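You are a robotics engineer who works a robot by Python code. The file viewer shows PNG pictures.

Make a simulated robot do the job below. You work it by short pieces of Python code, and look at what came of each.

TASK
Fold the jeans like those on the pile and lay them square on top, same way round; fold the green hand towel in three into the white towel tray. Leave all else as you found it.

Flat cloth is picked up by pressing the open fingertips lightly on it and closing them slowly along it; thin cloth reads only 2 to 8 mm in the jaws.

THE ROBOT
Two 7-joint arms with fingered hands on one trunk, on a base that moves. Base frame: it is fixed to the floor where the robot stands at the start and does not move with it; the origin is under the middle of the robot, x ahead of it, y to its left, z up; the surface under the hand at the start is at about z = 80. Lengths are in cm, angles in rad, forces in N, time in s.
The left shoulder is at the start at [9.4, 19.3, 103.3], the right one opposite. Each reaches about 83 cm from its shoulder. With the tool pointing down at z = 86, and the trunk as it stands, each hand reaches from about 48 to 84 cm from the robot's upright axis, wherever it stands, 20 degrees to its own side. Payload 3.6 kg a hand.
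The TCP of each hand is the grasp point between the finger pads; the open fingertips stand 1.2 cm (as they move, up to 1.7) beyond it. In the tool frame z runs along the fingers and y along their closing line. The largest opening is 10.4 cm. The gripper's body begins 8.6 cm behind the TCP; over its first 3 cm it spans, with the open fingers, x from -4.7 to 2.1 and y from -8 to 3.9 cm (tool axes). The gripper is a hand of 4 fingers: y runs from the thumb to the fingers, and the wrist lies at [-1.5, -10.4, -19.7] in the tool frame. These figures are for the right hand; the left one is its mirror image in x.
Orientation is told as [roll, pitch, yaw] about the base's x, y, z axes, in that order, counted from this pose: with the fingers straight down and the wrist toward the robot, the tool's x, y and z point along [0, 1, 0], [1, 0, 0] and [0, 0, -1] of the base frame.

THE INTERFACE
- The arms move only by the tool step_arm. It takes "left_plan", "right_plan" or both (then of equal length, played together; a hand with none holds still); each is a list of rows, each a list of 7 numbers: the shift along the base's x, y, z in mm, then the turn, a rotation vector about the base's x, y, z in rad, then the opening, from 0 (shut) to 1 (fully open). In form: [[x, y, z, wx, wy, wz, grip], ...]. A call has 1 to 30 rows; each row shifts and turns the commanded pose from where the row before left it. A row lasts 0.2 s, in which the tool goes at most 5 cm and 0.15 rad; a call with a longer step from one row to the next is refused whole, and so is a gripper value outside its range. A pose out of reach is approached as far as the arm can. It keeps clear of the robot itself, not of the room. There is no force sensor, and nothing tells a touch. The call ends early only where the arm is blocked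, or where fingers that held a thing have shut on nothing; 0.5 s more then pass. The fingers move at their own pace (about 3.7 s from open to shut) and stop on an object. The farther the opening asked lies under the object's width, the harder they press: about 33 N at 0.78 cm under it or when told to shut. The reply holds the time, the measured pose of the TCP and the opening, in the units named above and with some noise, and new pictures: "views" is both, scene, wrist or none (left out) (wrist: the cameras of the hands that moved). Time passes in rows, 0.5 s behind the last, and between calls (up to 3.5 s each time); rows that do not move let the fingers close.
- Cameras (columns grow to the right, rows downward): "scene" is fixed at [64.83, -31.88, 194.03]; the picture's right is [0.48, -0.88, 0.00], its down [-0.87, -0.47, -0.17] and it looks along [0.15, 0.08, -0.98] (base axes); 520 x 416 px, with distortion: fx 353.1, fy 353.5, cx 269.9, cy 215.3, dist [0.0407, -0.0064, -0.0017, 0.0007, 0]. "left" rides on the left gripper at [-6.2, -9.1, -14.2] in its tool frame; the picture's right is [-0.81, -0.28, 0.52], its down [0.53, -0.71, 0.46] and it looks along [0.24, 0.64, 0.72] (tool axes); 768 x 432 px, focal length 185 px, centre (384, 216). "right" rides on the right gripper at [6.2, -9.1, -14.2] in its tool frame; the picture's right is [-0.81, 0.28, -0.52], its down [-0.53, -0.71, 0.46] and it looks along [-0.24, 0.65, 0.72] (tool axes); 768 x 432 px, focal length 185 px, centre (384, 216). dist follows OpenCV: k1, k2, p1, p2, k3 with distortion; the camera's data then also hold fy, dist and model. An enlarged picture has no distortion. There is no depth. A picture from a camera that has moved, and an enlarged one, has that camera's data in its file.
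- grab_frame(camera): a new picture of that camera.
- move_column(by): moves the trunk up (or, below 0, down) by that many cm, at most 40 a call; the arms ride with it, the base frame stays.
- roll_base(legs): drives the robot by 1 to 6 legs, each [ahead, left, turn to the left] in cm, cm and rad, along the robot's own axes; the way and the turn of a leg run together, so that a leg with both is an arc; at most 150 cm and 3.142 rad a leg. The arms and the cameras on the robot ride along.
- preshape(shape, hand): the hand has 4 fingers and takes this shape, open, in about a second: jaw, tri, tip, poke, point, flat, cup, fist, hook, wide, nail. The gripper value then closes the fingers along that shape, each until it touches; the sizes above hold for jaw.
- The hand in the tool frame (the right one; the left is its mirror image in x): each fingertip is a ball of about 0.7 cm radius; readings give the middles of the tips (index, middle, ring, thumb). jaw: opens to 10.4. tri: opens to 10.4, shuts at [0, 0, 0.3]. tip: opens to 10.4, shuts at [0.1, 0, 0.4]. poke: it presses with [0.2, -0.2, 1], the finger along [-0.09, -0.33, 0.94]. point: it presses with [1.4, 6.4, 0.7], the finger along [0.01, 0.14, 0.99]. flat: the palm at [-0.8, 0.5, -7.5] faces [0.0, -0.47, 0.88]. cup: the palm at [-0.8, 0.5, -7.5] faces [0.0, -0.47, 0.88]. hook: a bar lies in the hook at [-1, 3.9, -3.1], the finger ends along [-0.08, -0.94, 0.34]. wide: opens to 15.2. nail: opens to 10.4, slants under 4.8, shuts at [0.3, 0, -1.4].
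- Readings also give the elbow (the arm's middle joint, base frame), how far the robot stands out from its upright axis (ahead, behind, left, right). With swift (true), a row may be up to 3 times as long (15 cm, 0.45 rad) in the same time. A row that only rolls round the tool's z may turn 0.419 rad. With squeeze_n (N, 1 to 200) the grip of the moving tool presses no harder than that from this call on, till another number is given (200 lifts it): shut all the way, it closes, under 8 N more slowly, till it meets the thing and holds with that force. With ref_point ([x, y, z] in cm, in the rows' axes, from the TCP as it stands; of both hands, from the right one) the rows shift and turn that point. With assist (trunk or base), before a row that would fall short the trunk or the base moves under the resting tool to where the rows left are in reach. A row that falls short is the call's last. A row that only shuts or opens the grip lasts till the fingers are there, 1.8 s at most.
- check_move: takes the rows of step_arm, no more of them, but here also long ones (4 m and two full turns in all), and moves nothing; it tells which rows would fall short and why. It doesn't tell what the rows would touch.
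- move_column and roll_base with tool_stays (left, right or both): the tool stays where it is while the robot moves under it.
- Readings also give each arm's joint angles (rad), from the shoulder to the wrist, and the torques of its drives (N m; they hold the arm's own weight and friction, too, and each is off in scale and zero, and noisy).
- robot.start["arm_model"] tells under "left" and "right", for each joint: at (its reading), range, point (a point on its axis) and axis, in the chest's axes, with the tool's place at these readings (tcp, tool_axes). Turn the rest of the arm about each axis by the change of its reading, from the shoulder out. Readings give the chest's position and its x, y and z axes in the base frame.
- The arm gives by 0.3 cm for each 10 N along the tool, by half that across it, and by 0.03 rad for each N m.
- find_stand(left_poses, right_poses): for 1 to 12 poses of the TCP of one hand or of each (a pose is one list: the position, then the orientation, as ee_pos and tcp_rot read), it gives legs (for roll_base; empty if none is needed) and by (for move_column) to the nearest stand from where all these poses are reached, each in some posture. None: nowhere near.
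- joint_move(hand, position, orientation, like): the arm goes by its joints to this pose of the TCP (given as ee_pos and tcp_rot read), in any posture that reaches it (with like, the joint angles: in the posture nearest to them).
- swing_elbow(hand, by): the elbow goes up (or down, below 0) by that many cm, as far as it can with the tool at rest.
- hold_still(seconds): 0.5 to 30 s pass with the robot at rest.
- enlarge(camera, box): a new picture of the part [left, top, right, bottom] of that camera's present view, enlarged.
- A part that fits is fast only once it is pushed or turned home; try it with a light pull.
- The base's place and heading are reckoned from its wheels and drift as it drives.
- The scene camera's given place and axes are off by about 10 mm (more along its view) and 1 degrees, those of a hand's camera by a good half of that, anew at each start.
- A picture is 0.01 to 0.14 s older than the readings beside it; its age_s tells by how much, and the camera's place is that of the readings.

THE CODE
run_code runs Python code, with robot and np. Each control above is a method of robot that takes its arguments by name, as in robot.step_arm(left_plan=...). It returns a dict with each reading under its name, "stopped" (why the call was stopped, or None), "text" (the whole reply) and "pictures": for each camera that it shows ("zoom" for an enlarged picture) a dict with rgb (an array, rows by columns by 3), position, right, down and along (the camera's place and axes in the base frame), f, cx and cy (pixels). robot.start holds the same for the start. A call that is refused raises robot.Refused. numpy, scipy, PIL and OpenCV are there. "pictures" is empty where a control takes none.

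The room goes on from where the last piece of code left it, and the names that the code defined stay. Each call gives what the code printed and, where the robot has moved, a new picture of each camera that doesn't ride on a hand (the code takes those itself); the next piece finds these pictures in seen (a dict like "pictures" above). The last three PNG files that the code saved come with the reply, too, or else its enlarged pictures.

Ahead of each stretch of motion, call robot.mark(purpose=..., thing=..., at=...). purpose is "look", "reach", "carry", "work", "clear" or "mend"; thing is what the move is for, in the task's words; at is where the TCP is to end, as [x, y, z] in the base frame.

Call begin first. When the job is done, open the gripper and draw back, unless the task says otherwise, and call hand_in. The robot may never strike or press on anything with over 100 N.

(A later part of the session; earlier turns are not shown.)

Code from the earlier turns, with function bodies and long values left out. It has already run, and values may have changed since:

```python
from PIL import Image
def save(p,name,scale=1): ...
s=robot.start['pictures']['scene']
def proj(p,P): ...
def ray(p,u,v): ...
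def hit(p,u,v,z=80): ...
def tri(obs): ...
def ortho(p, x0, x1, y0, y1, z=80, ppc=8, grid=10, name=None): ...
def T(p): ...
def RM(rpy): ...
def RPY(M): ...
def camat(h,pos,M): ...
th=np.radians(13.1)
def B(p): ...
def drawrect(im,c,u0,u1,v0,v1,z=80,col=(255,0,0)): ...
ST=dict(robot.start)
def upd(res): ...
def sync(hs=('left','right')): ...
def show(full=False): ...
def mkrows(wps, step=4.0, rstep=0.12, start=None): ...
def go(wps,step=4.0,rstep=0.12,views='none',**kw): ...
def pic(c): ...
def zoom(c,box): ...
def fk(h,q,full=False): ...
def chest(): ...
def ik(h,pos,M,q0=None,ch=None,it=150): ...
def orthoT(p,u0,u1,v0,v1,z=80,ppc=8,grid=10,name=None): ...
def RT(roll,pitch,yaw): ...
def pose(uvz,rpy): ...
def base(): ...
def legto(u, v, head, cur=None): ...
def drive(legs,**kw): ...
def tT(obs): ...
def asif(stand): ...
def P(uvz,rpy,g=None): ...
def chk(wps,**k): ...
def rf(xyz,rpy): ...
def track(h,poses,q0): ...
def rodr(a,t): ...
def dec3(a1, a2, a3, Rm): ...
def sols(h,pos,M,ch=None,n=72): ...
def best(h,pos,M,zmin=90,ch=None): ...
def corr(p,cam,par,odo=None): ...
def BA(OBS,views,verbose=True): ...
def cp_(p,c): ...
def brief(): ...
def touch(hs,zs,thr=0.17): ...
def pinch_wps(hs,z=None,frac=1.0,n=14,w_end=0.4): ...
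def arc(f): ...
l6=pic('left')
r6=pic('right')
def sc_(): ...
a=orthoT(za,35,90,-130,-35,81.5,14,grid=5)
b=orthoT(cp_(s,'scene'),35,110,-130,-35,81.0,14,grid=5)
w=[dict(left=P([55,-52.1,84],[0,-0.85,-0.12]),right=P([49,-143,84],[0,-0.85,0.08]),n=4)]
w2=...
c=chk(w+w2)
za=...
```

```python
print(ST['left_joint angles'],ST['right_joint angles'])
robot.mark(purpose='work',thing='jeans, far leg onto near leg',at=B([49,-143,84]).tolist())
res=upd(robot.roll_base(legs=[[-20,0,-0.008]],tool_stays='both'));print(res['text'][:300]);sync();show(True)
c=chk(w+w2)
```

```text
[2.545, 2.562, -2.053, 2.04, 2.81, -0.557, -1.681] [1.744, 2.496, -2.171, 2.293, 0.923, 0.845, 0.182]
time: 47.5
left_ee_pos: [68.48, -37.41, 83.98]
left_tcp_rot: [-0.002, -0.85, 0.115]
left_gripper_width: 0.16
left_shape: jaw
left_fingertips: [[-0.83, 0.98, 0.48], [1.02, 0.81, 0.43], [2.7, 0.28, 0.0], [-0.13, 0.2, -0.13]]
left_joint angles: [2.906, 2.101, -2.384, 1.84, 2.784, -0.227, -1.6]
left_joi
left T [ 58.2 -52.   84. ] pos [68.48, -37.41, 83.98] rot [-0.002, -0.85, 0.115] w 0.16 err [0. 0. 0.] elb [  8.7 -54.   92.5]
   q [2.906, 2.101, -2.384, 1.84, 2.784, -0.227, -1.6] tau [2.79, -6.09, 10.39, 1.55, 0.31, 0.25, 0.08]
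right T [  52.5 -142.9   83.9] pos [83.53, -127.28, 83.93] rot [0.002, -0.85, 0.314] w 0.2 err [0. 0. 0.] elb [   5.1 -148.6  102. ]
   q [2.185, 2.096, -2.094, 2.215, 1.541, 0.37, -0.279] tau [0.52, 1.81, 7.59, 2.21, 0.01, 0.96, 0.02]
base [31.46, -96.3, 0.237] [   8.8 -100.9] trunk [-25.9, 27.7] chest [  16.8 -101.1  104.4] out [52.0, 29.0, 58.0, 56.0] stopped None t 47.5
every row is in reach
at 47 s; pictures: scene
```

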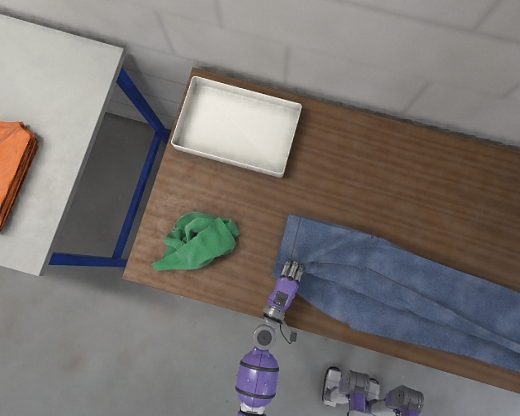

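```python
print(ST['stopped'],res['text'][-300:])
res=go(w);brief()
robot.mark(purpose='clear',thing='jeans',at=B([48,-143,99]).tolist())
res=go(w2,step=3);show(True)
l7=pic('left');r7=pic('right');save(l7,'l.png',1.6);save(r7,'r.png',1.6)
za=cp_(zoom('scene',[250,170,520,386]),'scene');orthoT(za,35,90,-130,-35,81.5,14,grid=5,name='o.png')
```

```text
None t_elbow: [38.7, -143.6, 102.0]
trunk travel left (down, up): [-25.9, 27.7]
robot x, y, heading: [31.46, -96.3, 0.237]
stands out: [52.0, 29.0, 58.0, 56.0]
chest position: [39.22, -94.63, 104.36]
chest axes: [[0.7839, 0.1875, -0.5919], [-0.2327, 0.9726, 0.0], [0.5757, 0.1377, 0.806]]
cut short: leg 1
l z 84.05 cmd 84.00 w 0.16 tau [ 0.8 -5.9  9.8  1.6  0.3  0.4  0.1] tips z [ 0.48  0.43  0.   -0.13] | r z 84.03 cmd 84.00 w 0.20 tau [-1.6  2.3  6.7  1.4 -0.   1.   0. ] tips z [ 0.49  0.07  0.09 -0.12]
left T [ 50.9 -52.1  99. ] pos [61.42, -39.23, 99.03] rot [-0.002, -0.398, 0.23] w 5.64 err [-0.06 -0.05  0.03] elb [  6.  -57.2 118.3]
   q [1.398, 2.309, -0.913, 2.051, 2.414, -0.33, -0.435] tau [1.22, 5.9, 7.56, -5.84, 0.31, 0.94, 0.06]
right T [  47.9 -143.    99.1] pos [79.02, -128.4, 99.11] rot [0.0, -0.4, 0.225] w 5.62 err [-0.14 -0.    0.11] elb [   1.7 -145.5  111.5]
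   q [1.827, 2.293, -1.004, 2.342, 1.723, -0.56, 0.251] tau [-0.52, 4.94, 7.11, -3.48, 0.0, 0.72, 0.03]
base [31.45, -96.3, 0.235] [   8.8 -100.9] trunk [-25.9, 27.7] chest [  16.7 -101.   104.3] out [47.0, 29.0, 58.0, 53.0] stopped None t 53.7
at 54 s; pictures: scene, l.png, r.png, o.png
```

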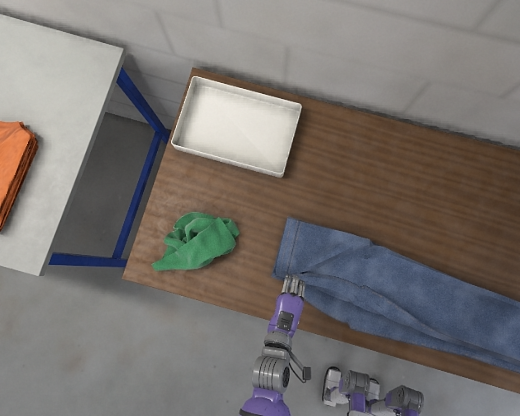

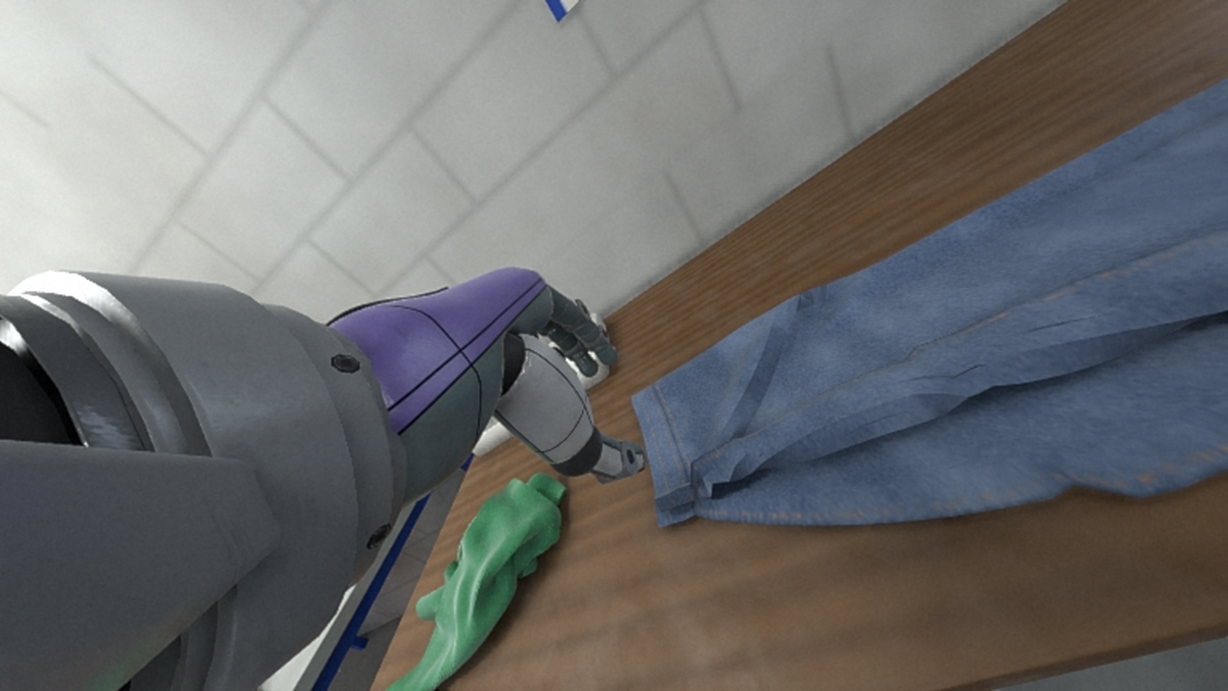

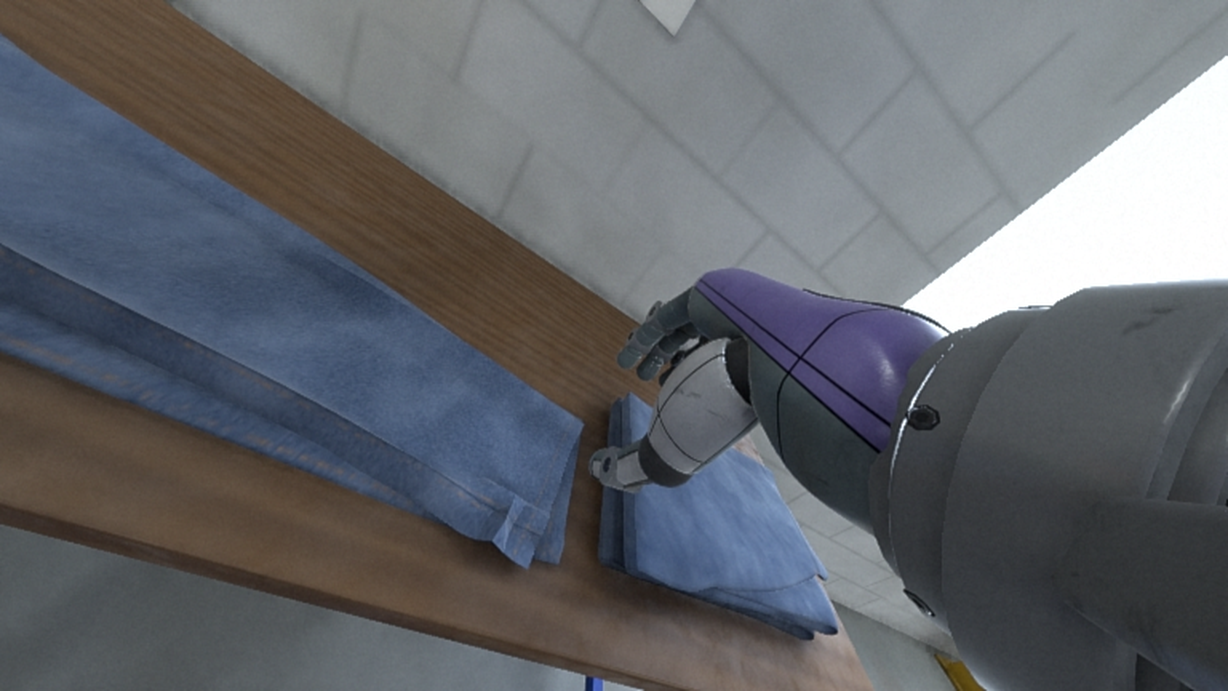

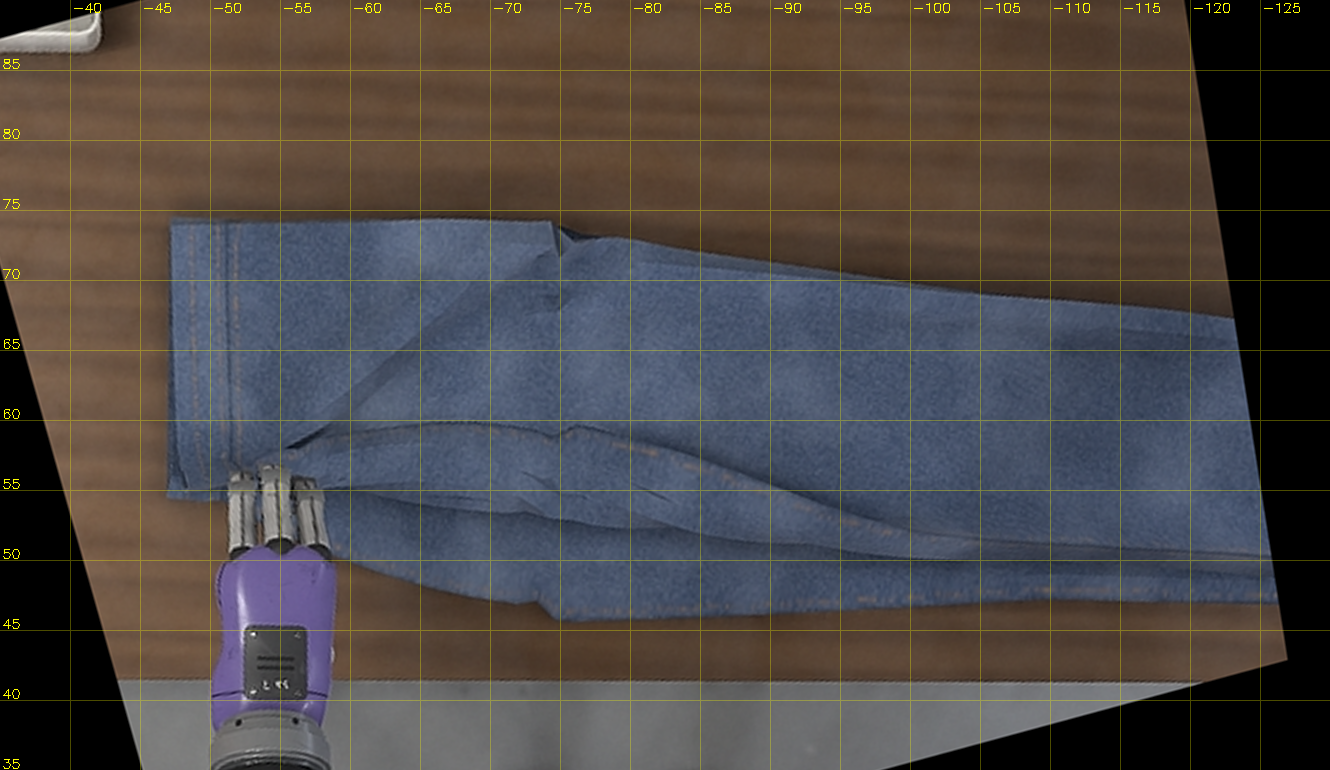

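```python
l7c=cp_(l7,'left');r7c=cp_(r7,'right')
a=orthoT(l7c,35,85,-100,-35,81.0,12,grid=5);b=orthoT(r7c,35,85,-165,-100,81.0,12,grid=5)
Image.fromarray(np.hstack([a,b])).save('o.png')
OFF=np.array([0.0,2.6,0])  # odometry minus true, table axes
def toodo(p):
    q=dict(p);q['position']=p['position']+B(OFF);return q
zs=toodo(za)
def sp(u,v,z=81.5): return proj(za,B([u,v,z]))
for nm,(u,v),(a_,b_) in [('flap step',(59.5,-76),(920,347)),('crotch',(74.2,-74.3),(803,294)),('waist far',(74.2,-47.2),(633,397)),('hip step low',(45.8,-75.3),(1140,497)),('waist near',(54.6,-47),(660,527))]:
    print(nm,tT([(zs,*sp(u,v)),(l7c,a_/1.6,b_/1.6)]))
save(zoom('left',[385,160,640,345]),'l.png',1.8);save(zoom('right',[230,230,400,380]),'r.png',1.5)
```

```text
flap step (array([ 59.3, -74.2,  80.6]), [0.57, 0.57])
crotch (array([ 74. , -72.4,  81.8]), [0.75, 0.75])
waist far (array([ 74.3, -44.6,  81.1]), [0.04, 0.04])
hip step low (array([ 45.5, -73.5,  79.2]), [0.21, 0.21])
waist near (array([ 54.6, -44.4,  79.1]), [0.01, 0.01])
at 54 s; pictures: o.png, l.png, r.png
```

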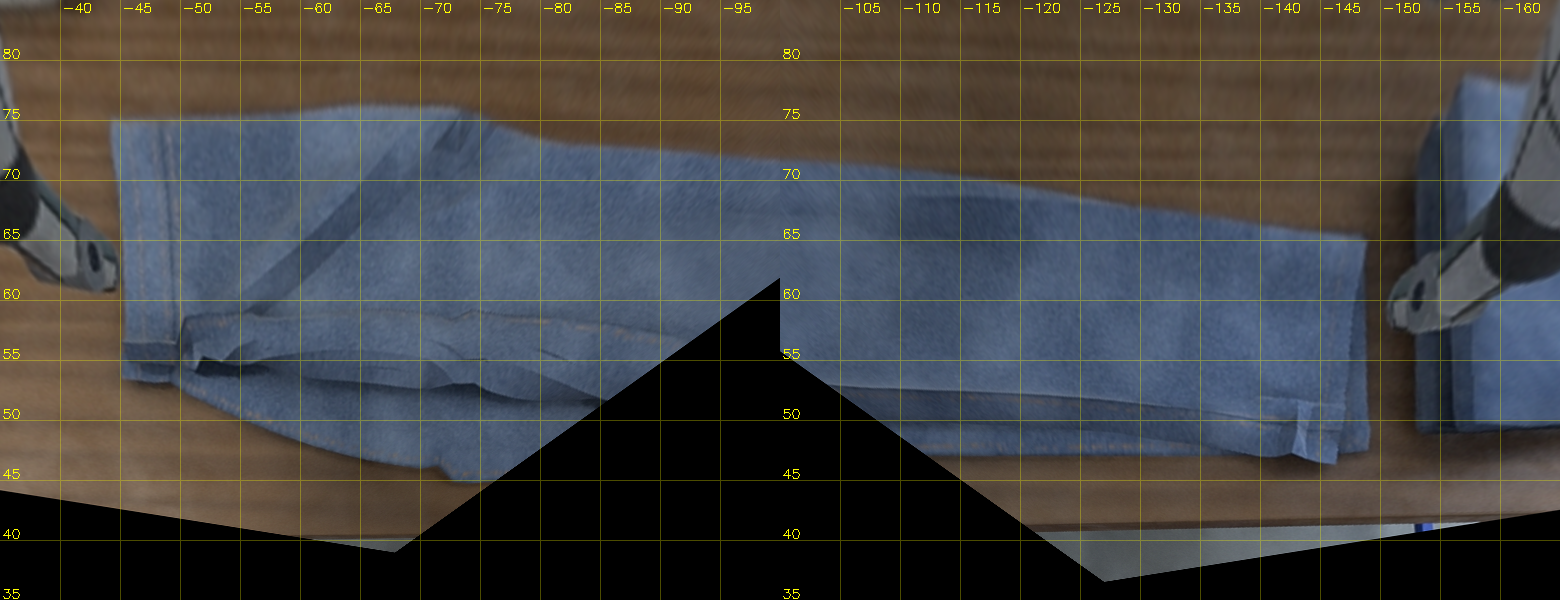

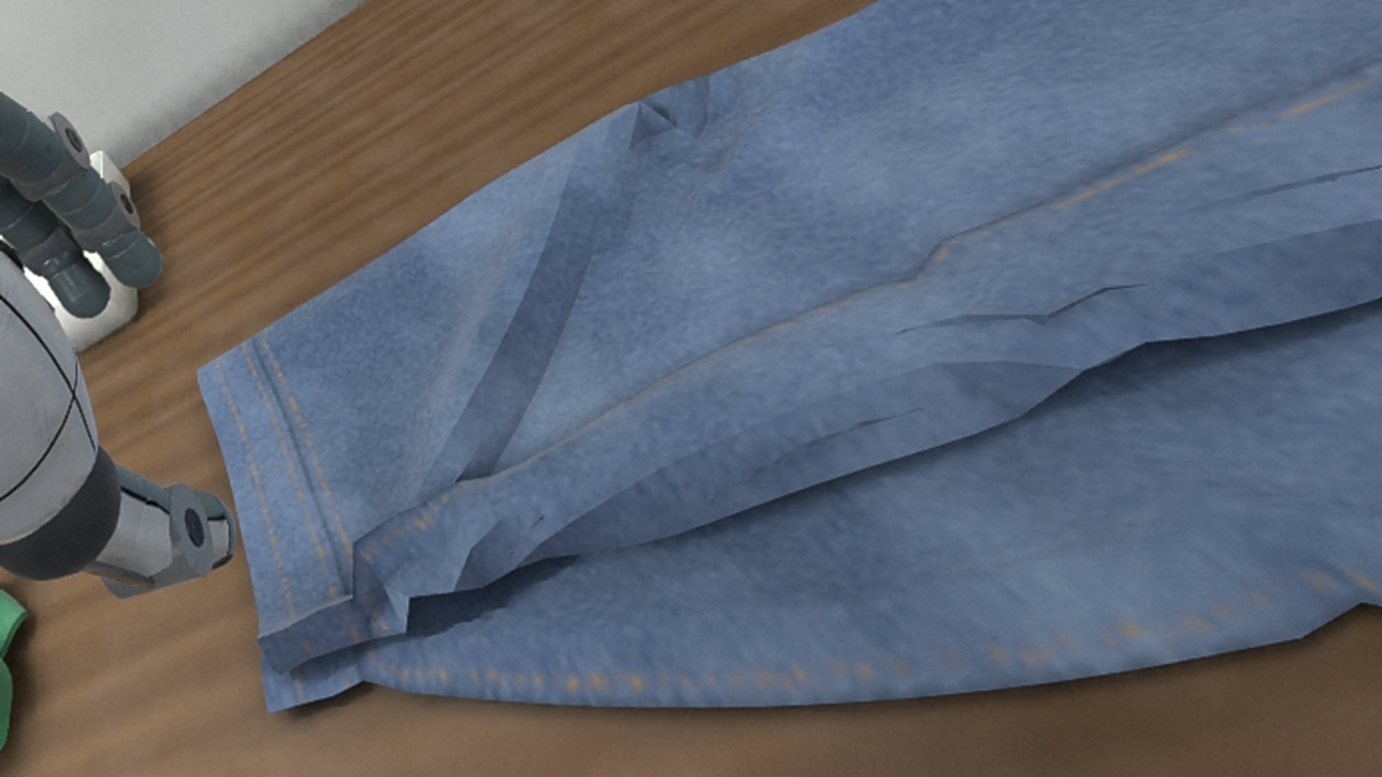

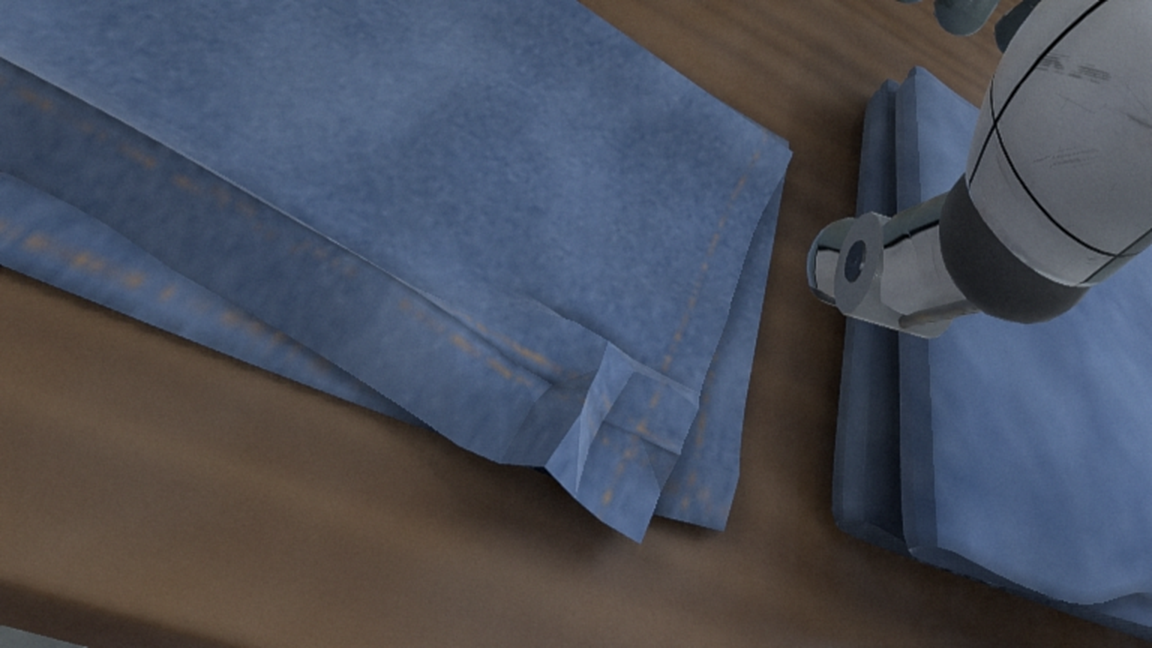

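```python
H=np.pi/2
def stroke(f):
    return [dict(left=f([57.3,-71.5,86],[0,0.12,0],1.0)),dict(left=f([57.3,-71.5,82.6],[0,0.12,0])),dict(left=f([46.2,-71.5,82.7],[0,0.12,0])),dict(left=f([39.5,-71.5,83.2],[0,0.12,0])),dict(left=f([42,-76,93],[0,0,-0.2]))]
def hemfold(f):
    return [dict(left=f([52,-115,95],[0,0,-1.0],0.7)),dict(left=f([56.3,-146,87],[0,0,-H],0.7)),dict(left=f([56.3,-146,81],[0,0,-H])),dict(left=f([56.5,-132,101],[0,-0.2,-H])),dict(left=f([57,-114,107],[0,-0.4,-H])),dict(left=f([57.5,-98,100],[0,-0.6,-H])),dict(left=f([58,-86,85],[0,-0.7,-H])),dict(left=f([58,-79,90],[0,-0.7,-H]))]
for S in [(6,-118),(10,-116),(12,-118)]:
    f=asif(S);print(S);chk(stroke(f)+hemfold(f))
```

```text
(6, -118)
left hand would fall short: row 13 (row 13: joint 5, 6 at its end (1 is at the shoulder); short by 0.6 cm and 0.0 rad; the last pose is in reach with the trunk moved by -5.0 cm; with assist the robot looks for a place from which the rows are in reach)
(10, -116)
left hand would fall short: row 6 (row 6: joint 4 at its end (1 is at the shoulder); short by 24.7 cm and 0.471 rad; another posture of the arm reaches the last pose; with assist the robot looks for a place from which the rows are in reach)
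(12, -118)
left hand would fall short: row 6 (row 6: joint 4 at its end (1 is at the shoulder); short by 26.5 cm and 0.524 rad; another posture of the arm reaches the last pose; with assist the robot looks for a place from which the rows are in reach)
at 54 s; pictures: scene
```

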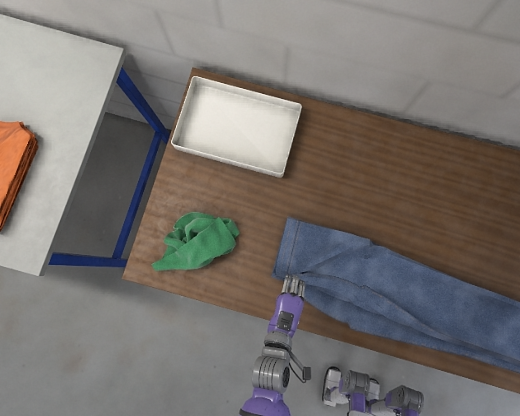

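```python
robot.mark(purpose='mend',thing='jeans, turned-back strip at the hip',at=B([57.3,-71.5,82.6]).tolist())
res=drive([legto(6,-118,th)]);show()
w=stroke(P)
res=go(w[:1],step=3)
res=go([dict(w[1],n=3)],step=1.5);brief()
save(zoom('left',[290,170,490,350]),'l.png',1.5)
za=cp_(zoom('scene',[250,170,520,386]),'scene');orthoT(za,35,90,-130,-35,81.5,14,grid=5,name='o.png')
```

```text
left T [ 48.5 -69.4  99. ] pos [62.92, -56.57, 99.04] rot [0.0, -0.4, 0.223] w 5.64 err [0. 0. 0.] elb [  3.4 -74.2 118.2]
right T [  45.  -160.2   99.1] pos [80.1, -145.81, 99.07] rot [0.002, -0.402, 0.22] w 5.62 err [0. 0. 0.] elb [  -1.3 -162.4  111.5]
base [32.84, -113.75, 0.226] [   6.2 -118.2] trunk [-25.9, 27.7] chest [  14.  -118.1  104.3] out [47.0, 29.0, 58.0, 53.0] stopped None t 56.1
l z 82.62 cmd 82.60 w 9.53 tau [10.7  7.9  5.5 -6.1  0.   0.8  0.2] tips z [0.21 0.36 0.07 0.06] | r z 99.08 cmd 99.07 w 5.62 tau [-0.7  6.   7.5 -3.  -0.   0.8  0.1] tips z [0.43 0.34 0.   0.3 ]
at 60 s; pictures: scene, l.png, o.png
```

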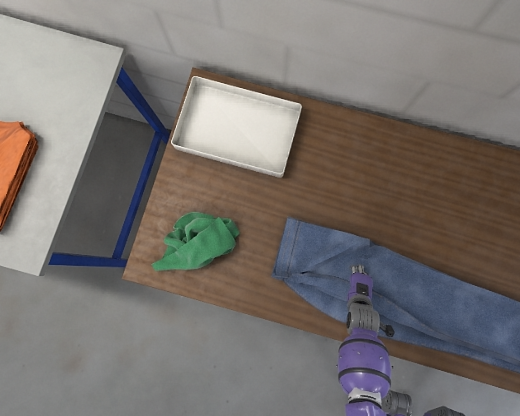

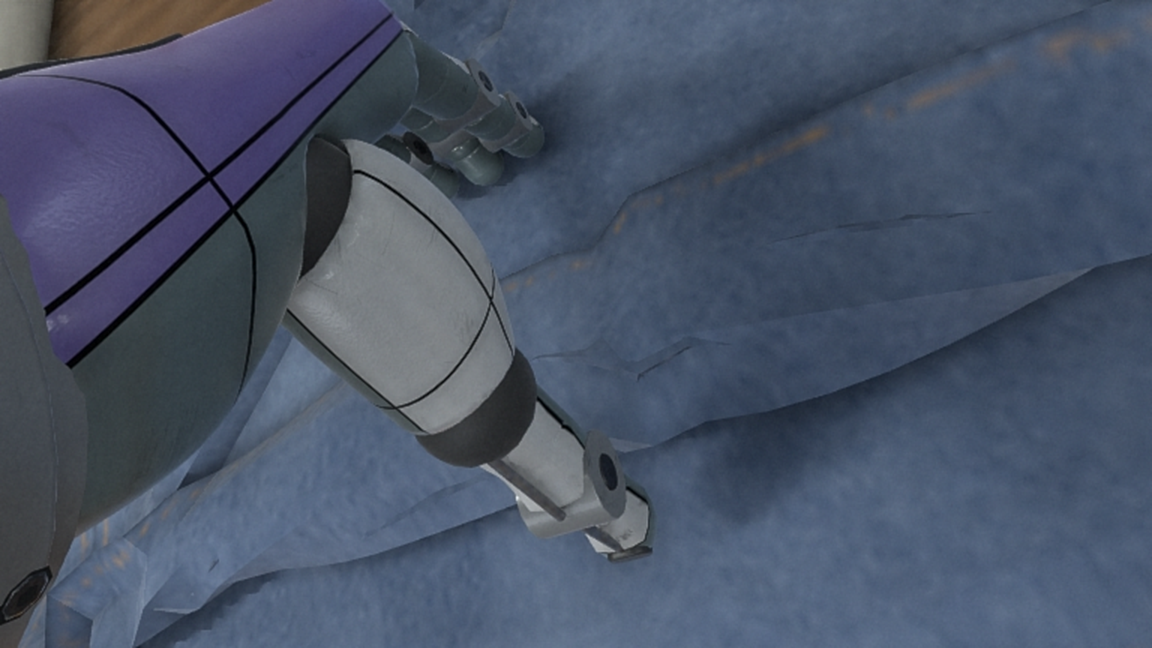

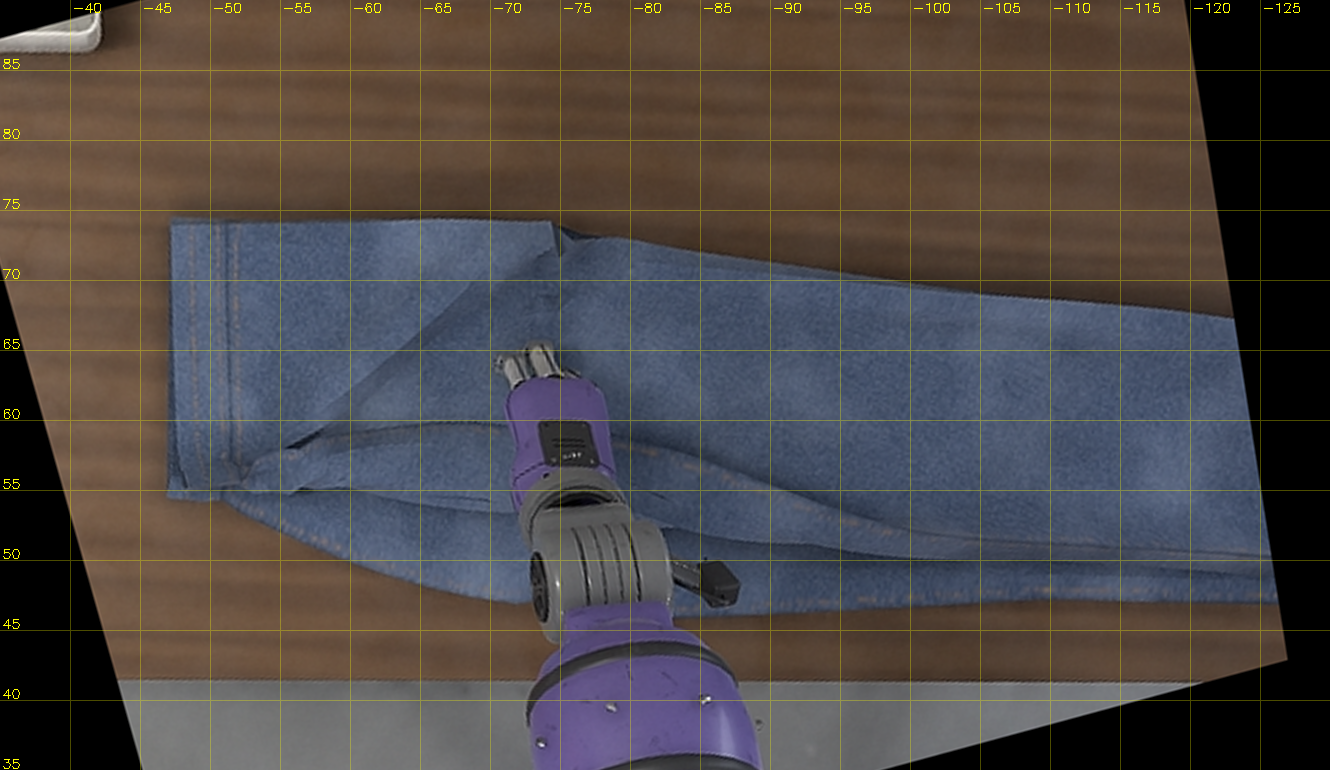

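```python
robot.mark(purpose='mend',thing='jeans, turned-back strip at the hip',at=B([39.5,-71.5,83.2]).tolist())
res=go([dict(left=P([46.2,-71.5,82.6],[0,0.12,0])),dict(left=P([40,-71.5,82.9],[0,0.12,0]))],step=1.3);brief()
save(zoom('left',[290,130,560,350]),'l.png',1.5)
za=cp_(zoom('scene',[250,170,520,386]),'scene');orthoT(za,35,90,-130,-35,81.5,14,grid=5,name='o.png')
```

```text
l z 82.94 cmd 82.90 w 9.54 tau [ 2.1  7.8  5.2 -4.9  0.1  0.6  0.2] tips z [0.3  0.36 0.07 0.06] | r z 99.09 cmd 99.07 w 5.62 tau [-1.   6.   7.5 -2.9 -0.1  0.8  0.1] tips z [0.43 0.34 0.   0.3 ]
at 64 s; pictures: scene, l.png, o.png
```

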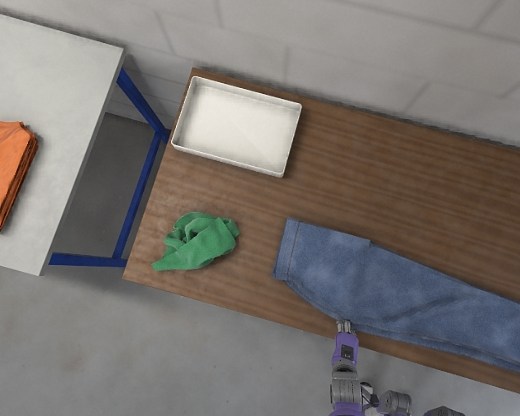

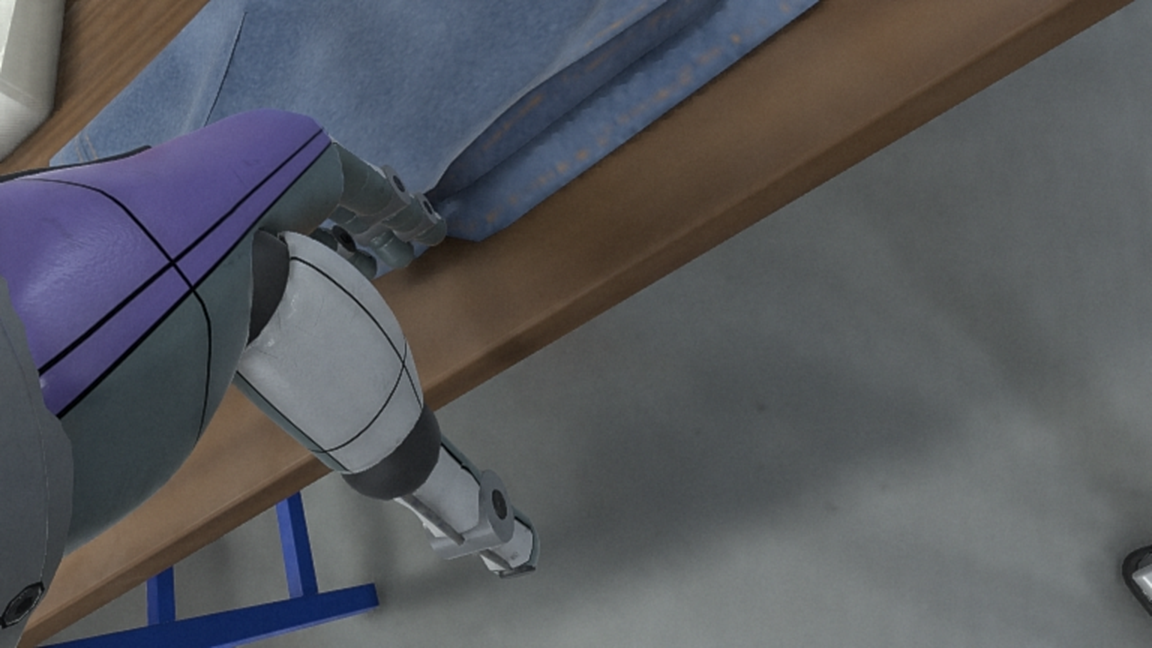

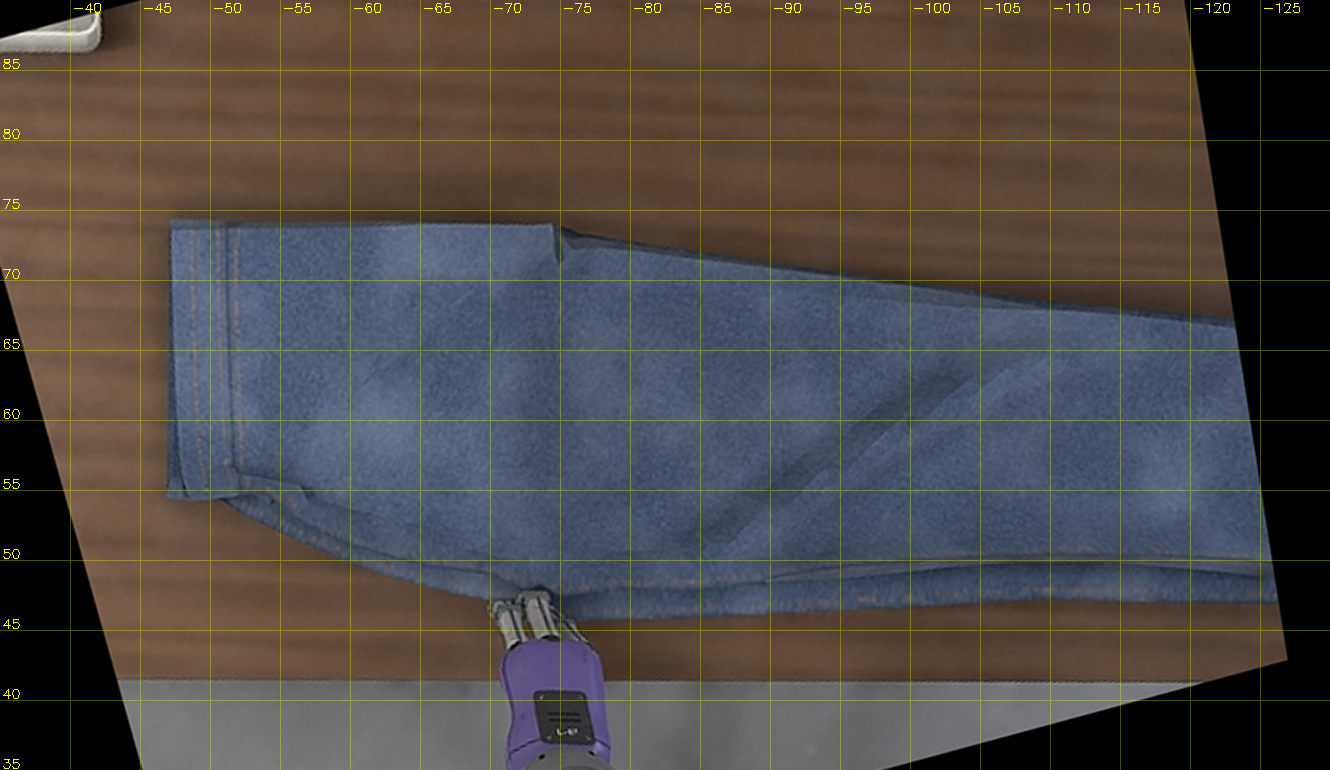

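```python
w=[dict(left=P([41,-73,88],[0,0.08,-0.05],0.95)),dict(left=P([50,-95,93],[0,0,-0.55],0.85)),dict(left=P([55,-122,94],[0,0,-1.15],0.75)),dict(left=P([56.5,-145,89],[0,0,-H],0.65))]
c=chk(w+hemfold(P)[2:])
if 'row 1' not in c['text'] and 'row 2' not in c['text'] and 'row 3' not in c['text'] and 'row 4' not in c['text'] or 'row 10' in c['text'] or 'row 11' in c['text']:
    pass
```

```text
left hand would fall short: row 3, 4, 5, 6, 7, 9, 10 (row 3: joint 2 at its end (1 is at the shoulder); short by 0.7 cm and 0.017 rad; the last pose is in reach with the trunk moved by -5.0 cm; with assist the robot looks for a place from which the rows are in reach)
at 66 s; pictures: scene
```

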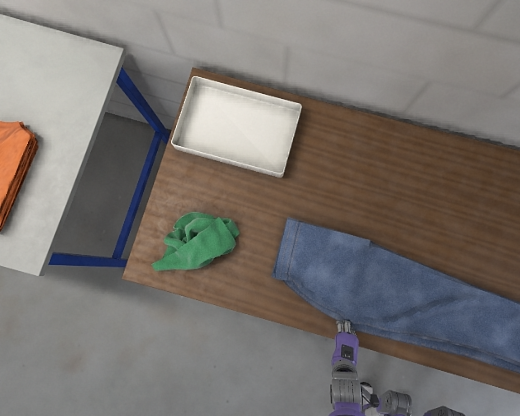

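```python
print(ST['left_joint angles'],T(ST['left_elbow']))
def listsol(h,pose,every=1,zmin=88):
    o=[x for x in sols(h,pose[0],pose[1],n=36) if x[2][2]>zmin and x[1][0]>0.2 and x[0]>0.08]
    for x in o[::every]: print('   m%.2f'%x[0],x[1],T(x[2]))
for wp in hemfold(P)[1:]:
    print(T(wp['left'][0]),best('left',*wp['left'][:2]))
listsol('left',P([56.5,-145,89],[0,0,-H]))
print();listsol('left',P([58,-86,85],[0,-0.7,-H]))
```

```text
[0.935, 2.358, -0.976, 2.171, 2.297, -0.274, -0.328] [ 11.1 -75.2 123.1]
[  56.3 -146.    87. ] +1: m0.14 q[ 2.29 -0.26 -1.57  0.95 -1.24  1.    2.71] ez106 | -1: m0.14 q[ 2.29 -0.26 -1.57  0.95  1.9  -1.   -0.43] ez106
[  56.3 -146.    81. ] +1: m0.14 q[ 2.16 -0.26 -1.6   0.95 -1.33  0.94  2.69] ez102 | -1: m0.14 q[ 2.16 -0.26 -1.6   0.95  1.82 -0.94 -0.45] ez102
[  56.5 -132.   101. ] +1: m0.38 q[ 2.59  0.29 -1.63  1.44 -0.82  0.9   2.61] ez115 | -1: m0.65 q[ 2.31  0.25 -1.22  1.44  1.91 -1.16 -0.35] ez107
[  57. -114.  107.] +1: m0.54 q[ 2.35  0.76 -1.2   1.57 -0.8   1.2   2.47] ez108 | -1: m0.67 q[ 2.21  0.71 -0.98  1.57  2.2  -1.3  -0.59] ez105
[ 57.5 -98.  100. ] +1: m0.67 q[ 2.21  1.13 -1.35  1.46 -0.42  1.34  1.9 ] ez104 | -1: m0.50 q[ 1.75  0.97 -0.61  1.46  2.36 -1.51 -0.99] ez97
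[ 58. -86.  85.] +1: m0.35 q[ 2.24  1.06 -2.05  0.94  0.02  1.66  1.19] ez102 | -1: m0.26 q[ 1.64  1.03 -0.89  0.94  2.58 -1.74 -1.64] ez95
[ 58. -79.  90.] +1: none | -1: none
   m0.09 [ 2.02 -0.32 -1.01  0.98 -1.83  1.36  2.73] [  44.3 -110.9   99.3]
   m0.09 [ 2.02 -0.32 -1.01  0.98  1.31 -1.36 -0.41] [  44.3 -110.9   99.3]
   m0.12 [ 2.09 -0.28 -1.15  0.98 -1.68  1.28  2.75] [  44.8 -110.   101.1]
   m0.12 [ 2.09 -0.28 -1.15  0.98  1.46 -1.28 -0.39] [  44.8 -110.   101.1]
   m0.15 [ 2.17 -0.25 -1.29  0.98 -1.53  1.19  2.75] [  45.1 -109.3  102.9]
   m0.15 [ 2.17 -0.25 -1.29  0.98  1.61 -1.19 -0.39] [  45.1 -109.3  102.9]
   m0.17 [ 2.25 -0.23 -1.42  0.98 -1.37  1.11  2.74] [  45.2 -108.9  104.9]
   m0.17 [ 2.25 -0.23 -1.42  0.98  1.77 -1.11 -0.4 ] [  45.2 -108.9  104.9]
   m0.17 [ 2.33 -0.23 -1.56  0.98 -1.21  1.03  2.71] [  45.1 -108.7  106.9]
   m0.17 [ 2.33 -0.23 -1.56  0.98  1.93 -1.03 -0.43] [  45.1 -108.7  106.9]
   m0.17 [ 2.41 -0.23 -1.7   0.98 -1.03  0.95  2.67] [  44.7 -108.8  108.8]
   m0.17 [ 2.41 -0.23 -1.7   0.98  2.11 -0.95 -0.47] [  44.7 -108.8  108.8]
   m0.15 [ 2.49 -0.25 -1.83  0.98 -0.84  0.88  2.61] [  44.2 -109.2  110.7]
   m0.15 [ 2.49 -0.25 -1.83  0.98  2.3  -0.88 -0.54] [  44.2 -109.2  110.7]
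   m0.13 [ 2.57 -0.27 -1.97  0.98 -0.63  0.82  2.52] [  43.4 -109.8  112.4]
   m0.13 [ 2.57 -0.27 -1.97  0.98  2.51 -0.82 -0.62] [  43.4 -109.8  112.4]
   m0.09 [ 2.64 -0.31 -2.1   0.98 -0.41  0.78  2.42] [  42.5 -110.7  114. ]
   m0.09 [ 2.64 -0.31 -2.1   0.98  2.73 -0.78 -0.72] [  42.5 -110.7  114. ]

   m0.13 [ 1.45  0.88 -0.34  0.94 -0.91  1.88  1.66] [ 32.5 -75.5  90.9]
   m0.13 [ 1.45  0.88 -0.34  0.94  2.23 -1.88 -1.48] [ 32.5 -75.5  90.9]
   m0.19 [ 1.5   0.94 -0.54  0.94 -0.77  1.82  1.6 ] [ 32.1 -74.4  92.4]
   m0.19 [ 1.5   0.94 -0.54  0.94  2.37 -1.82 -1.54] [ 32.1 -74.4  92.4]
   m0.24 [ 1.58  1.   -0.77  0.94 -0.63  1.77  1.54] [ 31.8 -73.6  94.1]
   m0.24 [ 1.58  1.   -0.77  0.94  2.51 -1.77 -1.6 ] [ 31.8 -73.6  94.1]
   m0.28 [ 1.7   1.05 -1.02  0.94 -0.49  1.72  1.47] [ 31.7 -73.   95.9]
   m0.21 [ 1.7   1.05 -1.02  0.94  2.65 -1.72 -1.67] [ 31.7 -73.   95.9]
   m0.32 [ 1.84  1.08 -1.31  0.94 -0.35  1.69  1.39] [ 31.9 -72.6  97.8]
   m0.34 [ 2.01  1.09 -1.61  0.94 -0.2   1.67  1.31] [ 32.2 -72.5  99.7]
   m0.35 [ 2.17  1.08 -1.91  0.94 -0.06  1.66  1.23] [ 32.7 -72.7 101.5]
   m0.35 [ 2.3   1.04 -2.18  0.94  0.09  1.66  1.15] [ 33.4 -73.1 103.2]
   m0.13 [ 2.41  0.99 -2.43  0.94  0.24  1.67  1.07] [ 34.3 -73.8 104.8]
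at 66 s; pictures: none, as the robot has not moved
```

```python
robot.mark(purpose='reach',thing='jeans, hems',at=B([56.5,-145,81]).tolist())
res=go([dict(left=P([46,-75,92],[0,0.05,-0.1],0.68))],step=3)
tp=P([56.3,-143,91],[0,0,-H])
qa=np.array(ST['left_joint angles']);qb,e1,e2=ik('left',tp[0],tp[1],[2.3,-0.2,-1.42,1.0,1.77,-1.1,-0.4]);print(qa,qb,e1,e2)
cp,cM=chest();path=[]
for t in np.linspace(0,1,9):
    Pp,Mm=fk('left',qa+t*(qb-qa));path.append(T(cp+cM@Pp));print(path[-1],RPY(cM@Mm))
if min(p[2] for p in path)>86.5:
    res=upd(robot.joint_move(hand='left',position=tp[0].tolist(),orientation=RPY(tp[1]).tolist(),like=qb.tolist()));sync(['left']);show(True)
    l8=pic('left');r8=pic('right');save(l8,'l.png',1.6);save(r8,'r.png',1.6)
    a=orthoT(cp_(l8,'left'),35,85,-165,-115,80.5,14,grid=5);b=orthoT(cp_(r8,'right'),35,85,-165,-115,80.5,14,grid=5)
    Image.fromarray(np.hstack([a,b])).save('o.png')
```

```text
[ 1.02  2.34 -0.66  2.1   2.27 -0.54 -0.18] [ 2.29 -0.16 -1.42  1.07  1.79 -1.12 -0.36] 0.00027314776224612777 5.665451102700496e-06
[ 46.  -75.1  92. ] [0.   0.05 0.13]
[ 49.6 -76.   88.5] [-0.19 -0.04  0.09]
[ 54.4 -80.2  84.9] [-0.35 -0.12  0.01]
[ 59.7 -87.8  82.6] [-0.47 -0.18 -0.13]
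[ 64.1 -98.2  82.3] [-0.51 -0.23 -0.32]
[  66.3 -110.3   84. ] [-0.48 -0.26 -0.56]
[  65.6 -122.6   86.7] [-0.36 -0.25 -0.84]
[  62.  -133.8   89.4] [-0.2  -0.16 -1.11]
[  56.3 -143.    91. ] [ 0.   -0.   -1.34]
at 67 s; pictures: scene
```

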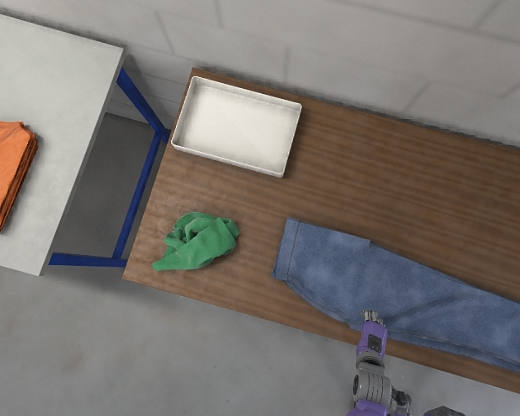

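```python
res=upd(robot.swing_elbow(hand='left',by=-18));sync(['left']);show(True)
w=[dict(left=P([52,-97,94],[0,0,-0.6],0.68)),dict(left=P([55.5,-122,94],[0,0,-1.15],0.68)),dict(left=P([56.3,-143,91],[0,0,-H],0.68))]
c=chk(w+hemfold(P)[2:-1])
```

```text
left T [ 46.1 -75.   92. ] pos [61.86, -62.6, 91.99] rot [0.0, 0.047, 0.131] w 7.14 err [0. 0. 0.] elb [  9.  -68.3 105.3]
   q [2.053, 1.878, -1.138, 2.103, 1.663, -1.203, 0.166] tau [2.81, 0.47, 9.08, -3.08, -0.05, 0.71, 0.14]
right T [  45.  -160.2   99.1] pos [80.1, -145.8, 99.07] rot [0.0, -0.4, 0.222] w 5.62 err [0.   0.01 0.  ] elb [  -1.3 -162.4  111.4]
   q [1.827, 2.293, -1.0, 2.34, 1.728, -0.562, 0.248] tau [-0.43, 6.18, 7.57, -3.48, -0.02, 0.77, 0.04]
base [32.84, -113.78, 0.226] [   6.2 -118.3] trunk [-25.9, 27.7] chest [  14.  -118.1  104.2] out [47.0, 29.0, 56.0, 53.0] stopped None t 69.2
every row is in reach
at 69 s; pictures: scene
```

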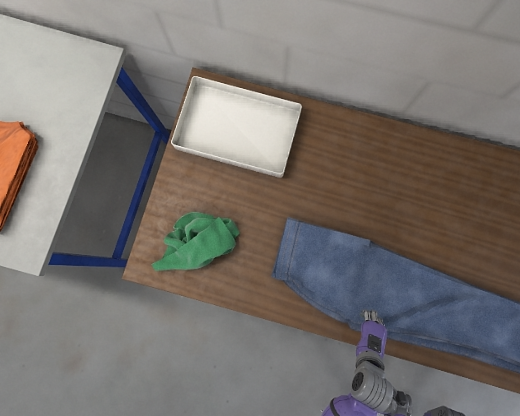

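```python
robot.mark(purpose='reach',thing='jeans, hems',at=B([56.3,-146,81.3]).tolist())
res=go(w,step=4.5);show(True)
l8=pic('left');r8=pic('right');save(l8,'l.png',1.6);save(r8,'r.png',1.6)
a=orthoT(cp_(l8,'left'),35,85,-165,-115,80.5,14,grid=5);b=orthoT(cp_(r8,'right'),35,85,-165,-115,80.5,14,grid=5)
Image.fromarray(np.hstack([a,b])).save('o.png')
```

```text
left T [  56.3 -143.    91. ] pos [87.23, -126.54, 90.96] rot [0.003, 0.005, -1.344] w 7.14 err [-0.02 -0.02 -0.04] elb [  45.8 -106.9  105.3]
   q [2.258, -0.169, -1.368, 1.07, 1.735, -1.159, -0.358] tau [16.19, 0.17, 8.2, -0.41, 0.25, 0.93, 0.14]
right T [  45.  -160.2   99.1] pos [80.1, -145.79, 99.08] rot [0.0, -0.4, 0.222] w 5.62 err [0.   0.02 0.01] elb [  -1.3 -162.4  111.5]
   q [1.826, 2.293, -1.002, 2.342, 1.724, -0.559, 0.25] tau [-0.2, 5.14, 7.28, -3.27, 0.01, 0.78, 0.03]
base [32.84, -113.77, 0.226] [   6.2 -118.3] trunk [-25.9, 27.7] chest [  14.  -118.1  104.3] out [57.0, 29.0, 26.0, 53.0] stopped None t 73.2
at 73 s; pictures: scene, l.png, r.png, o.png
```

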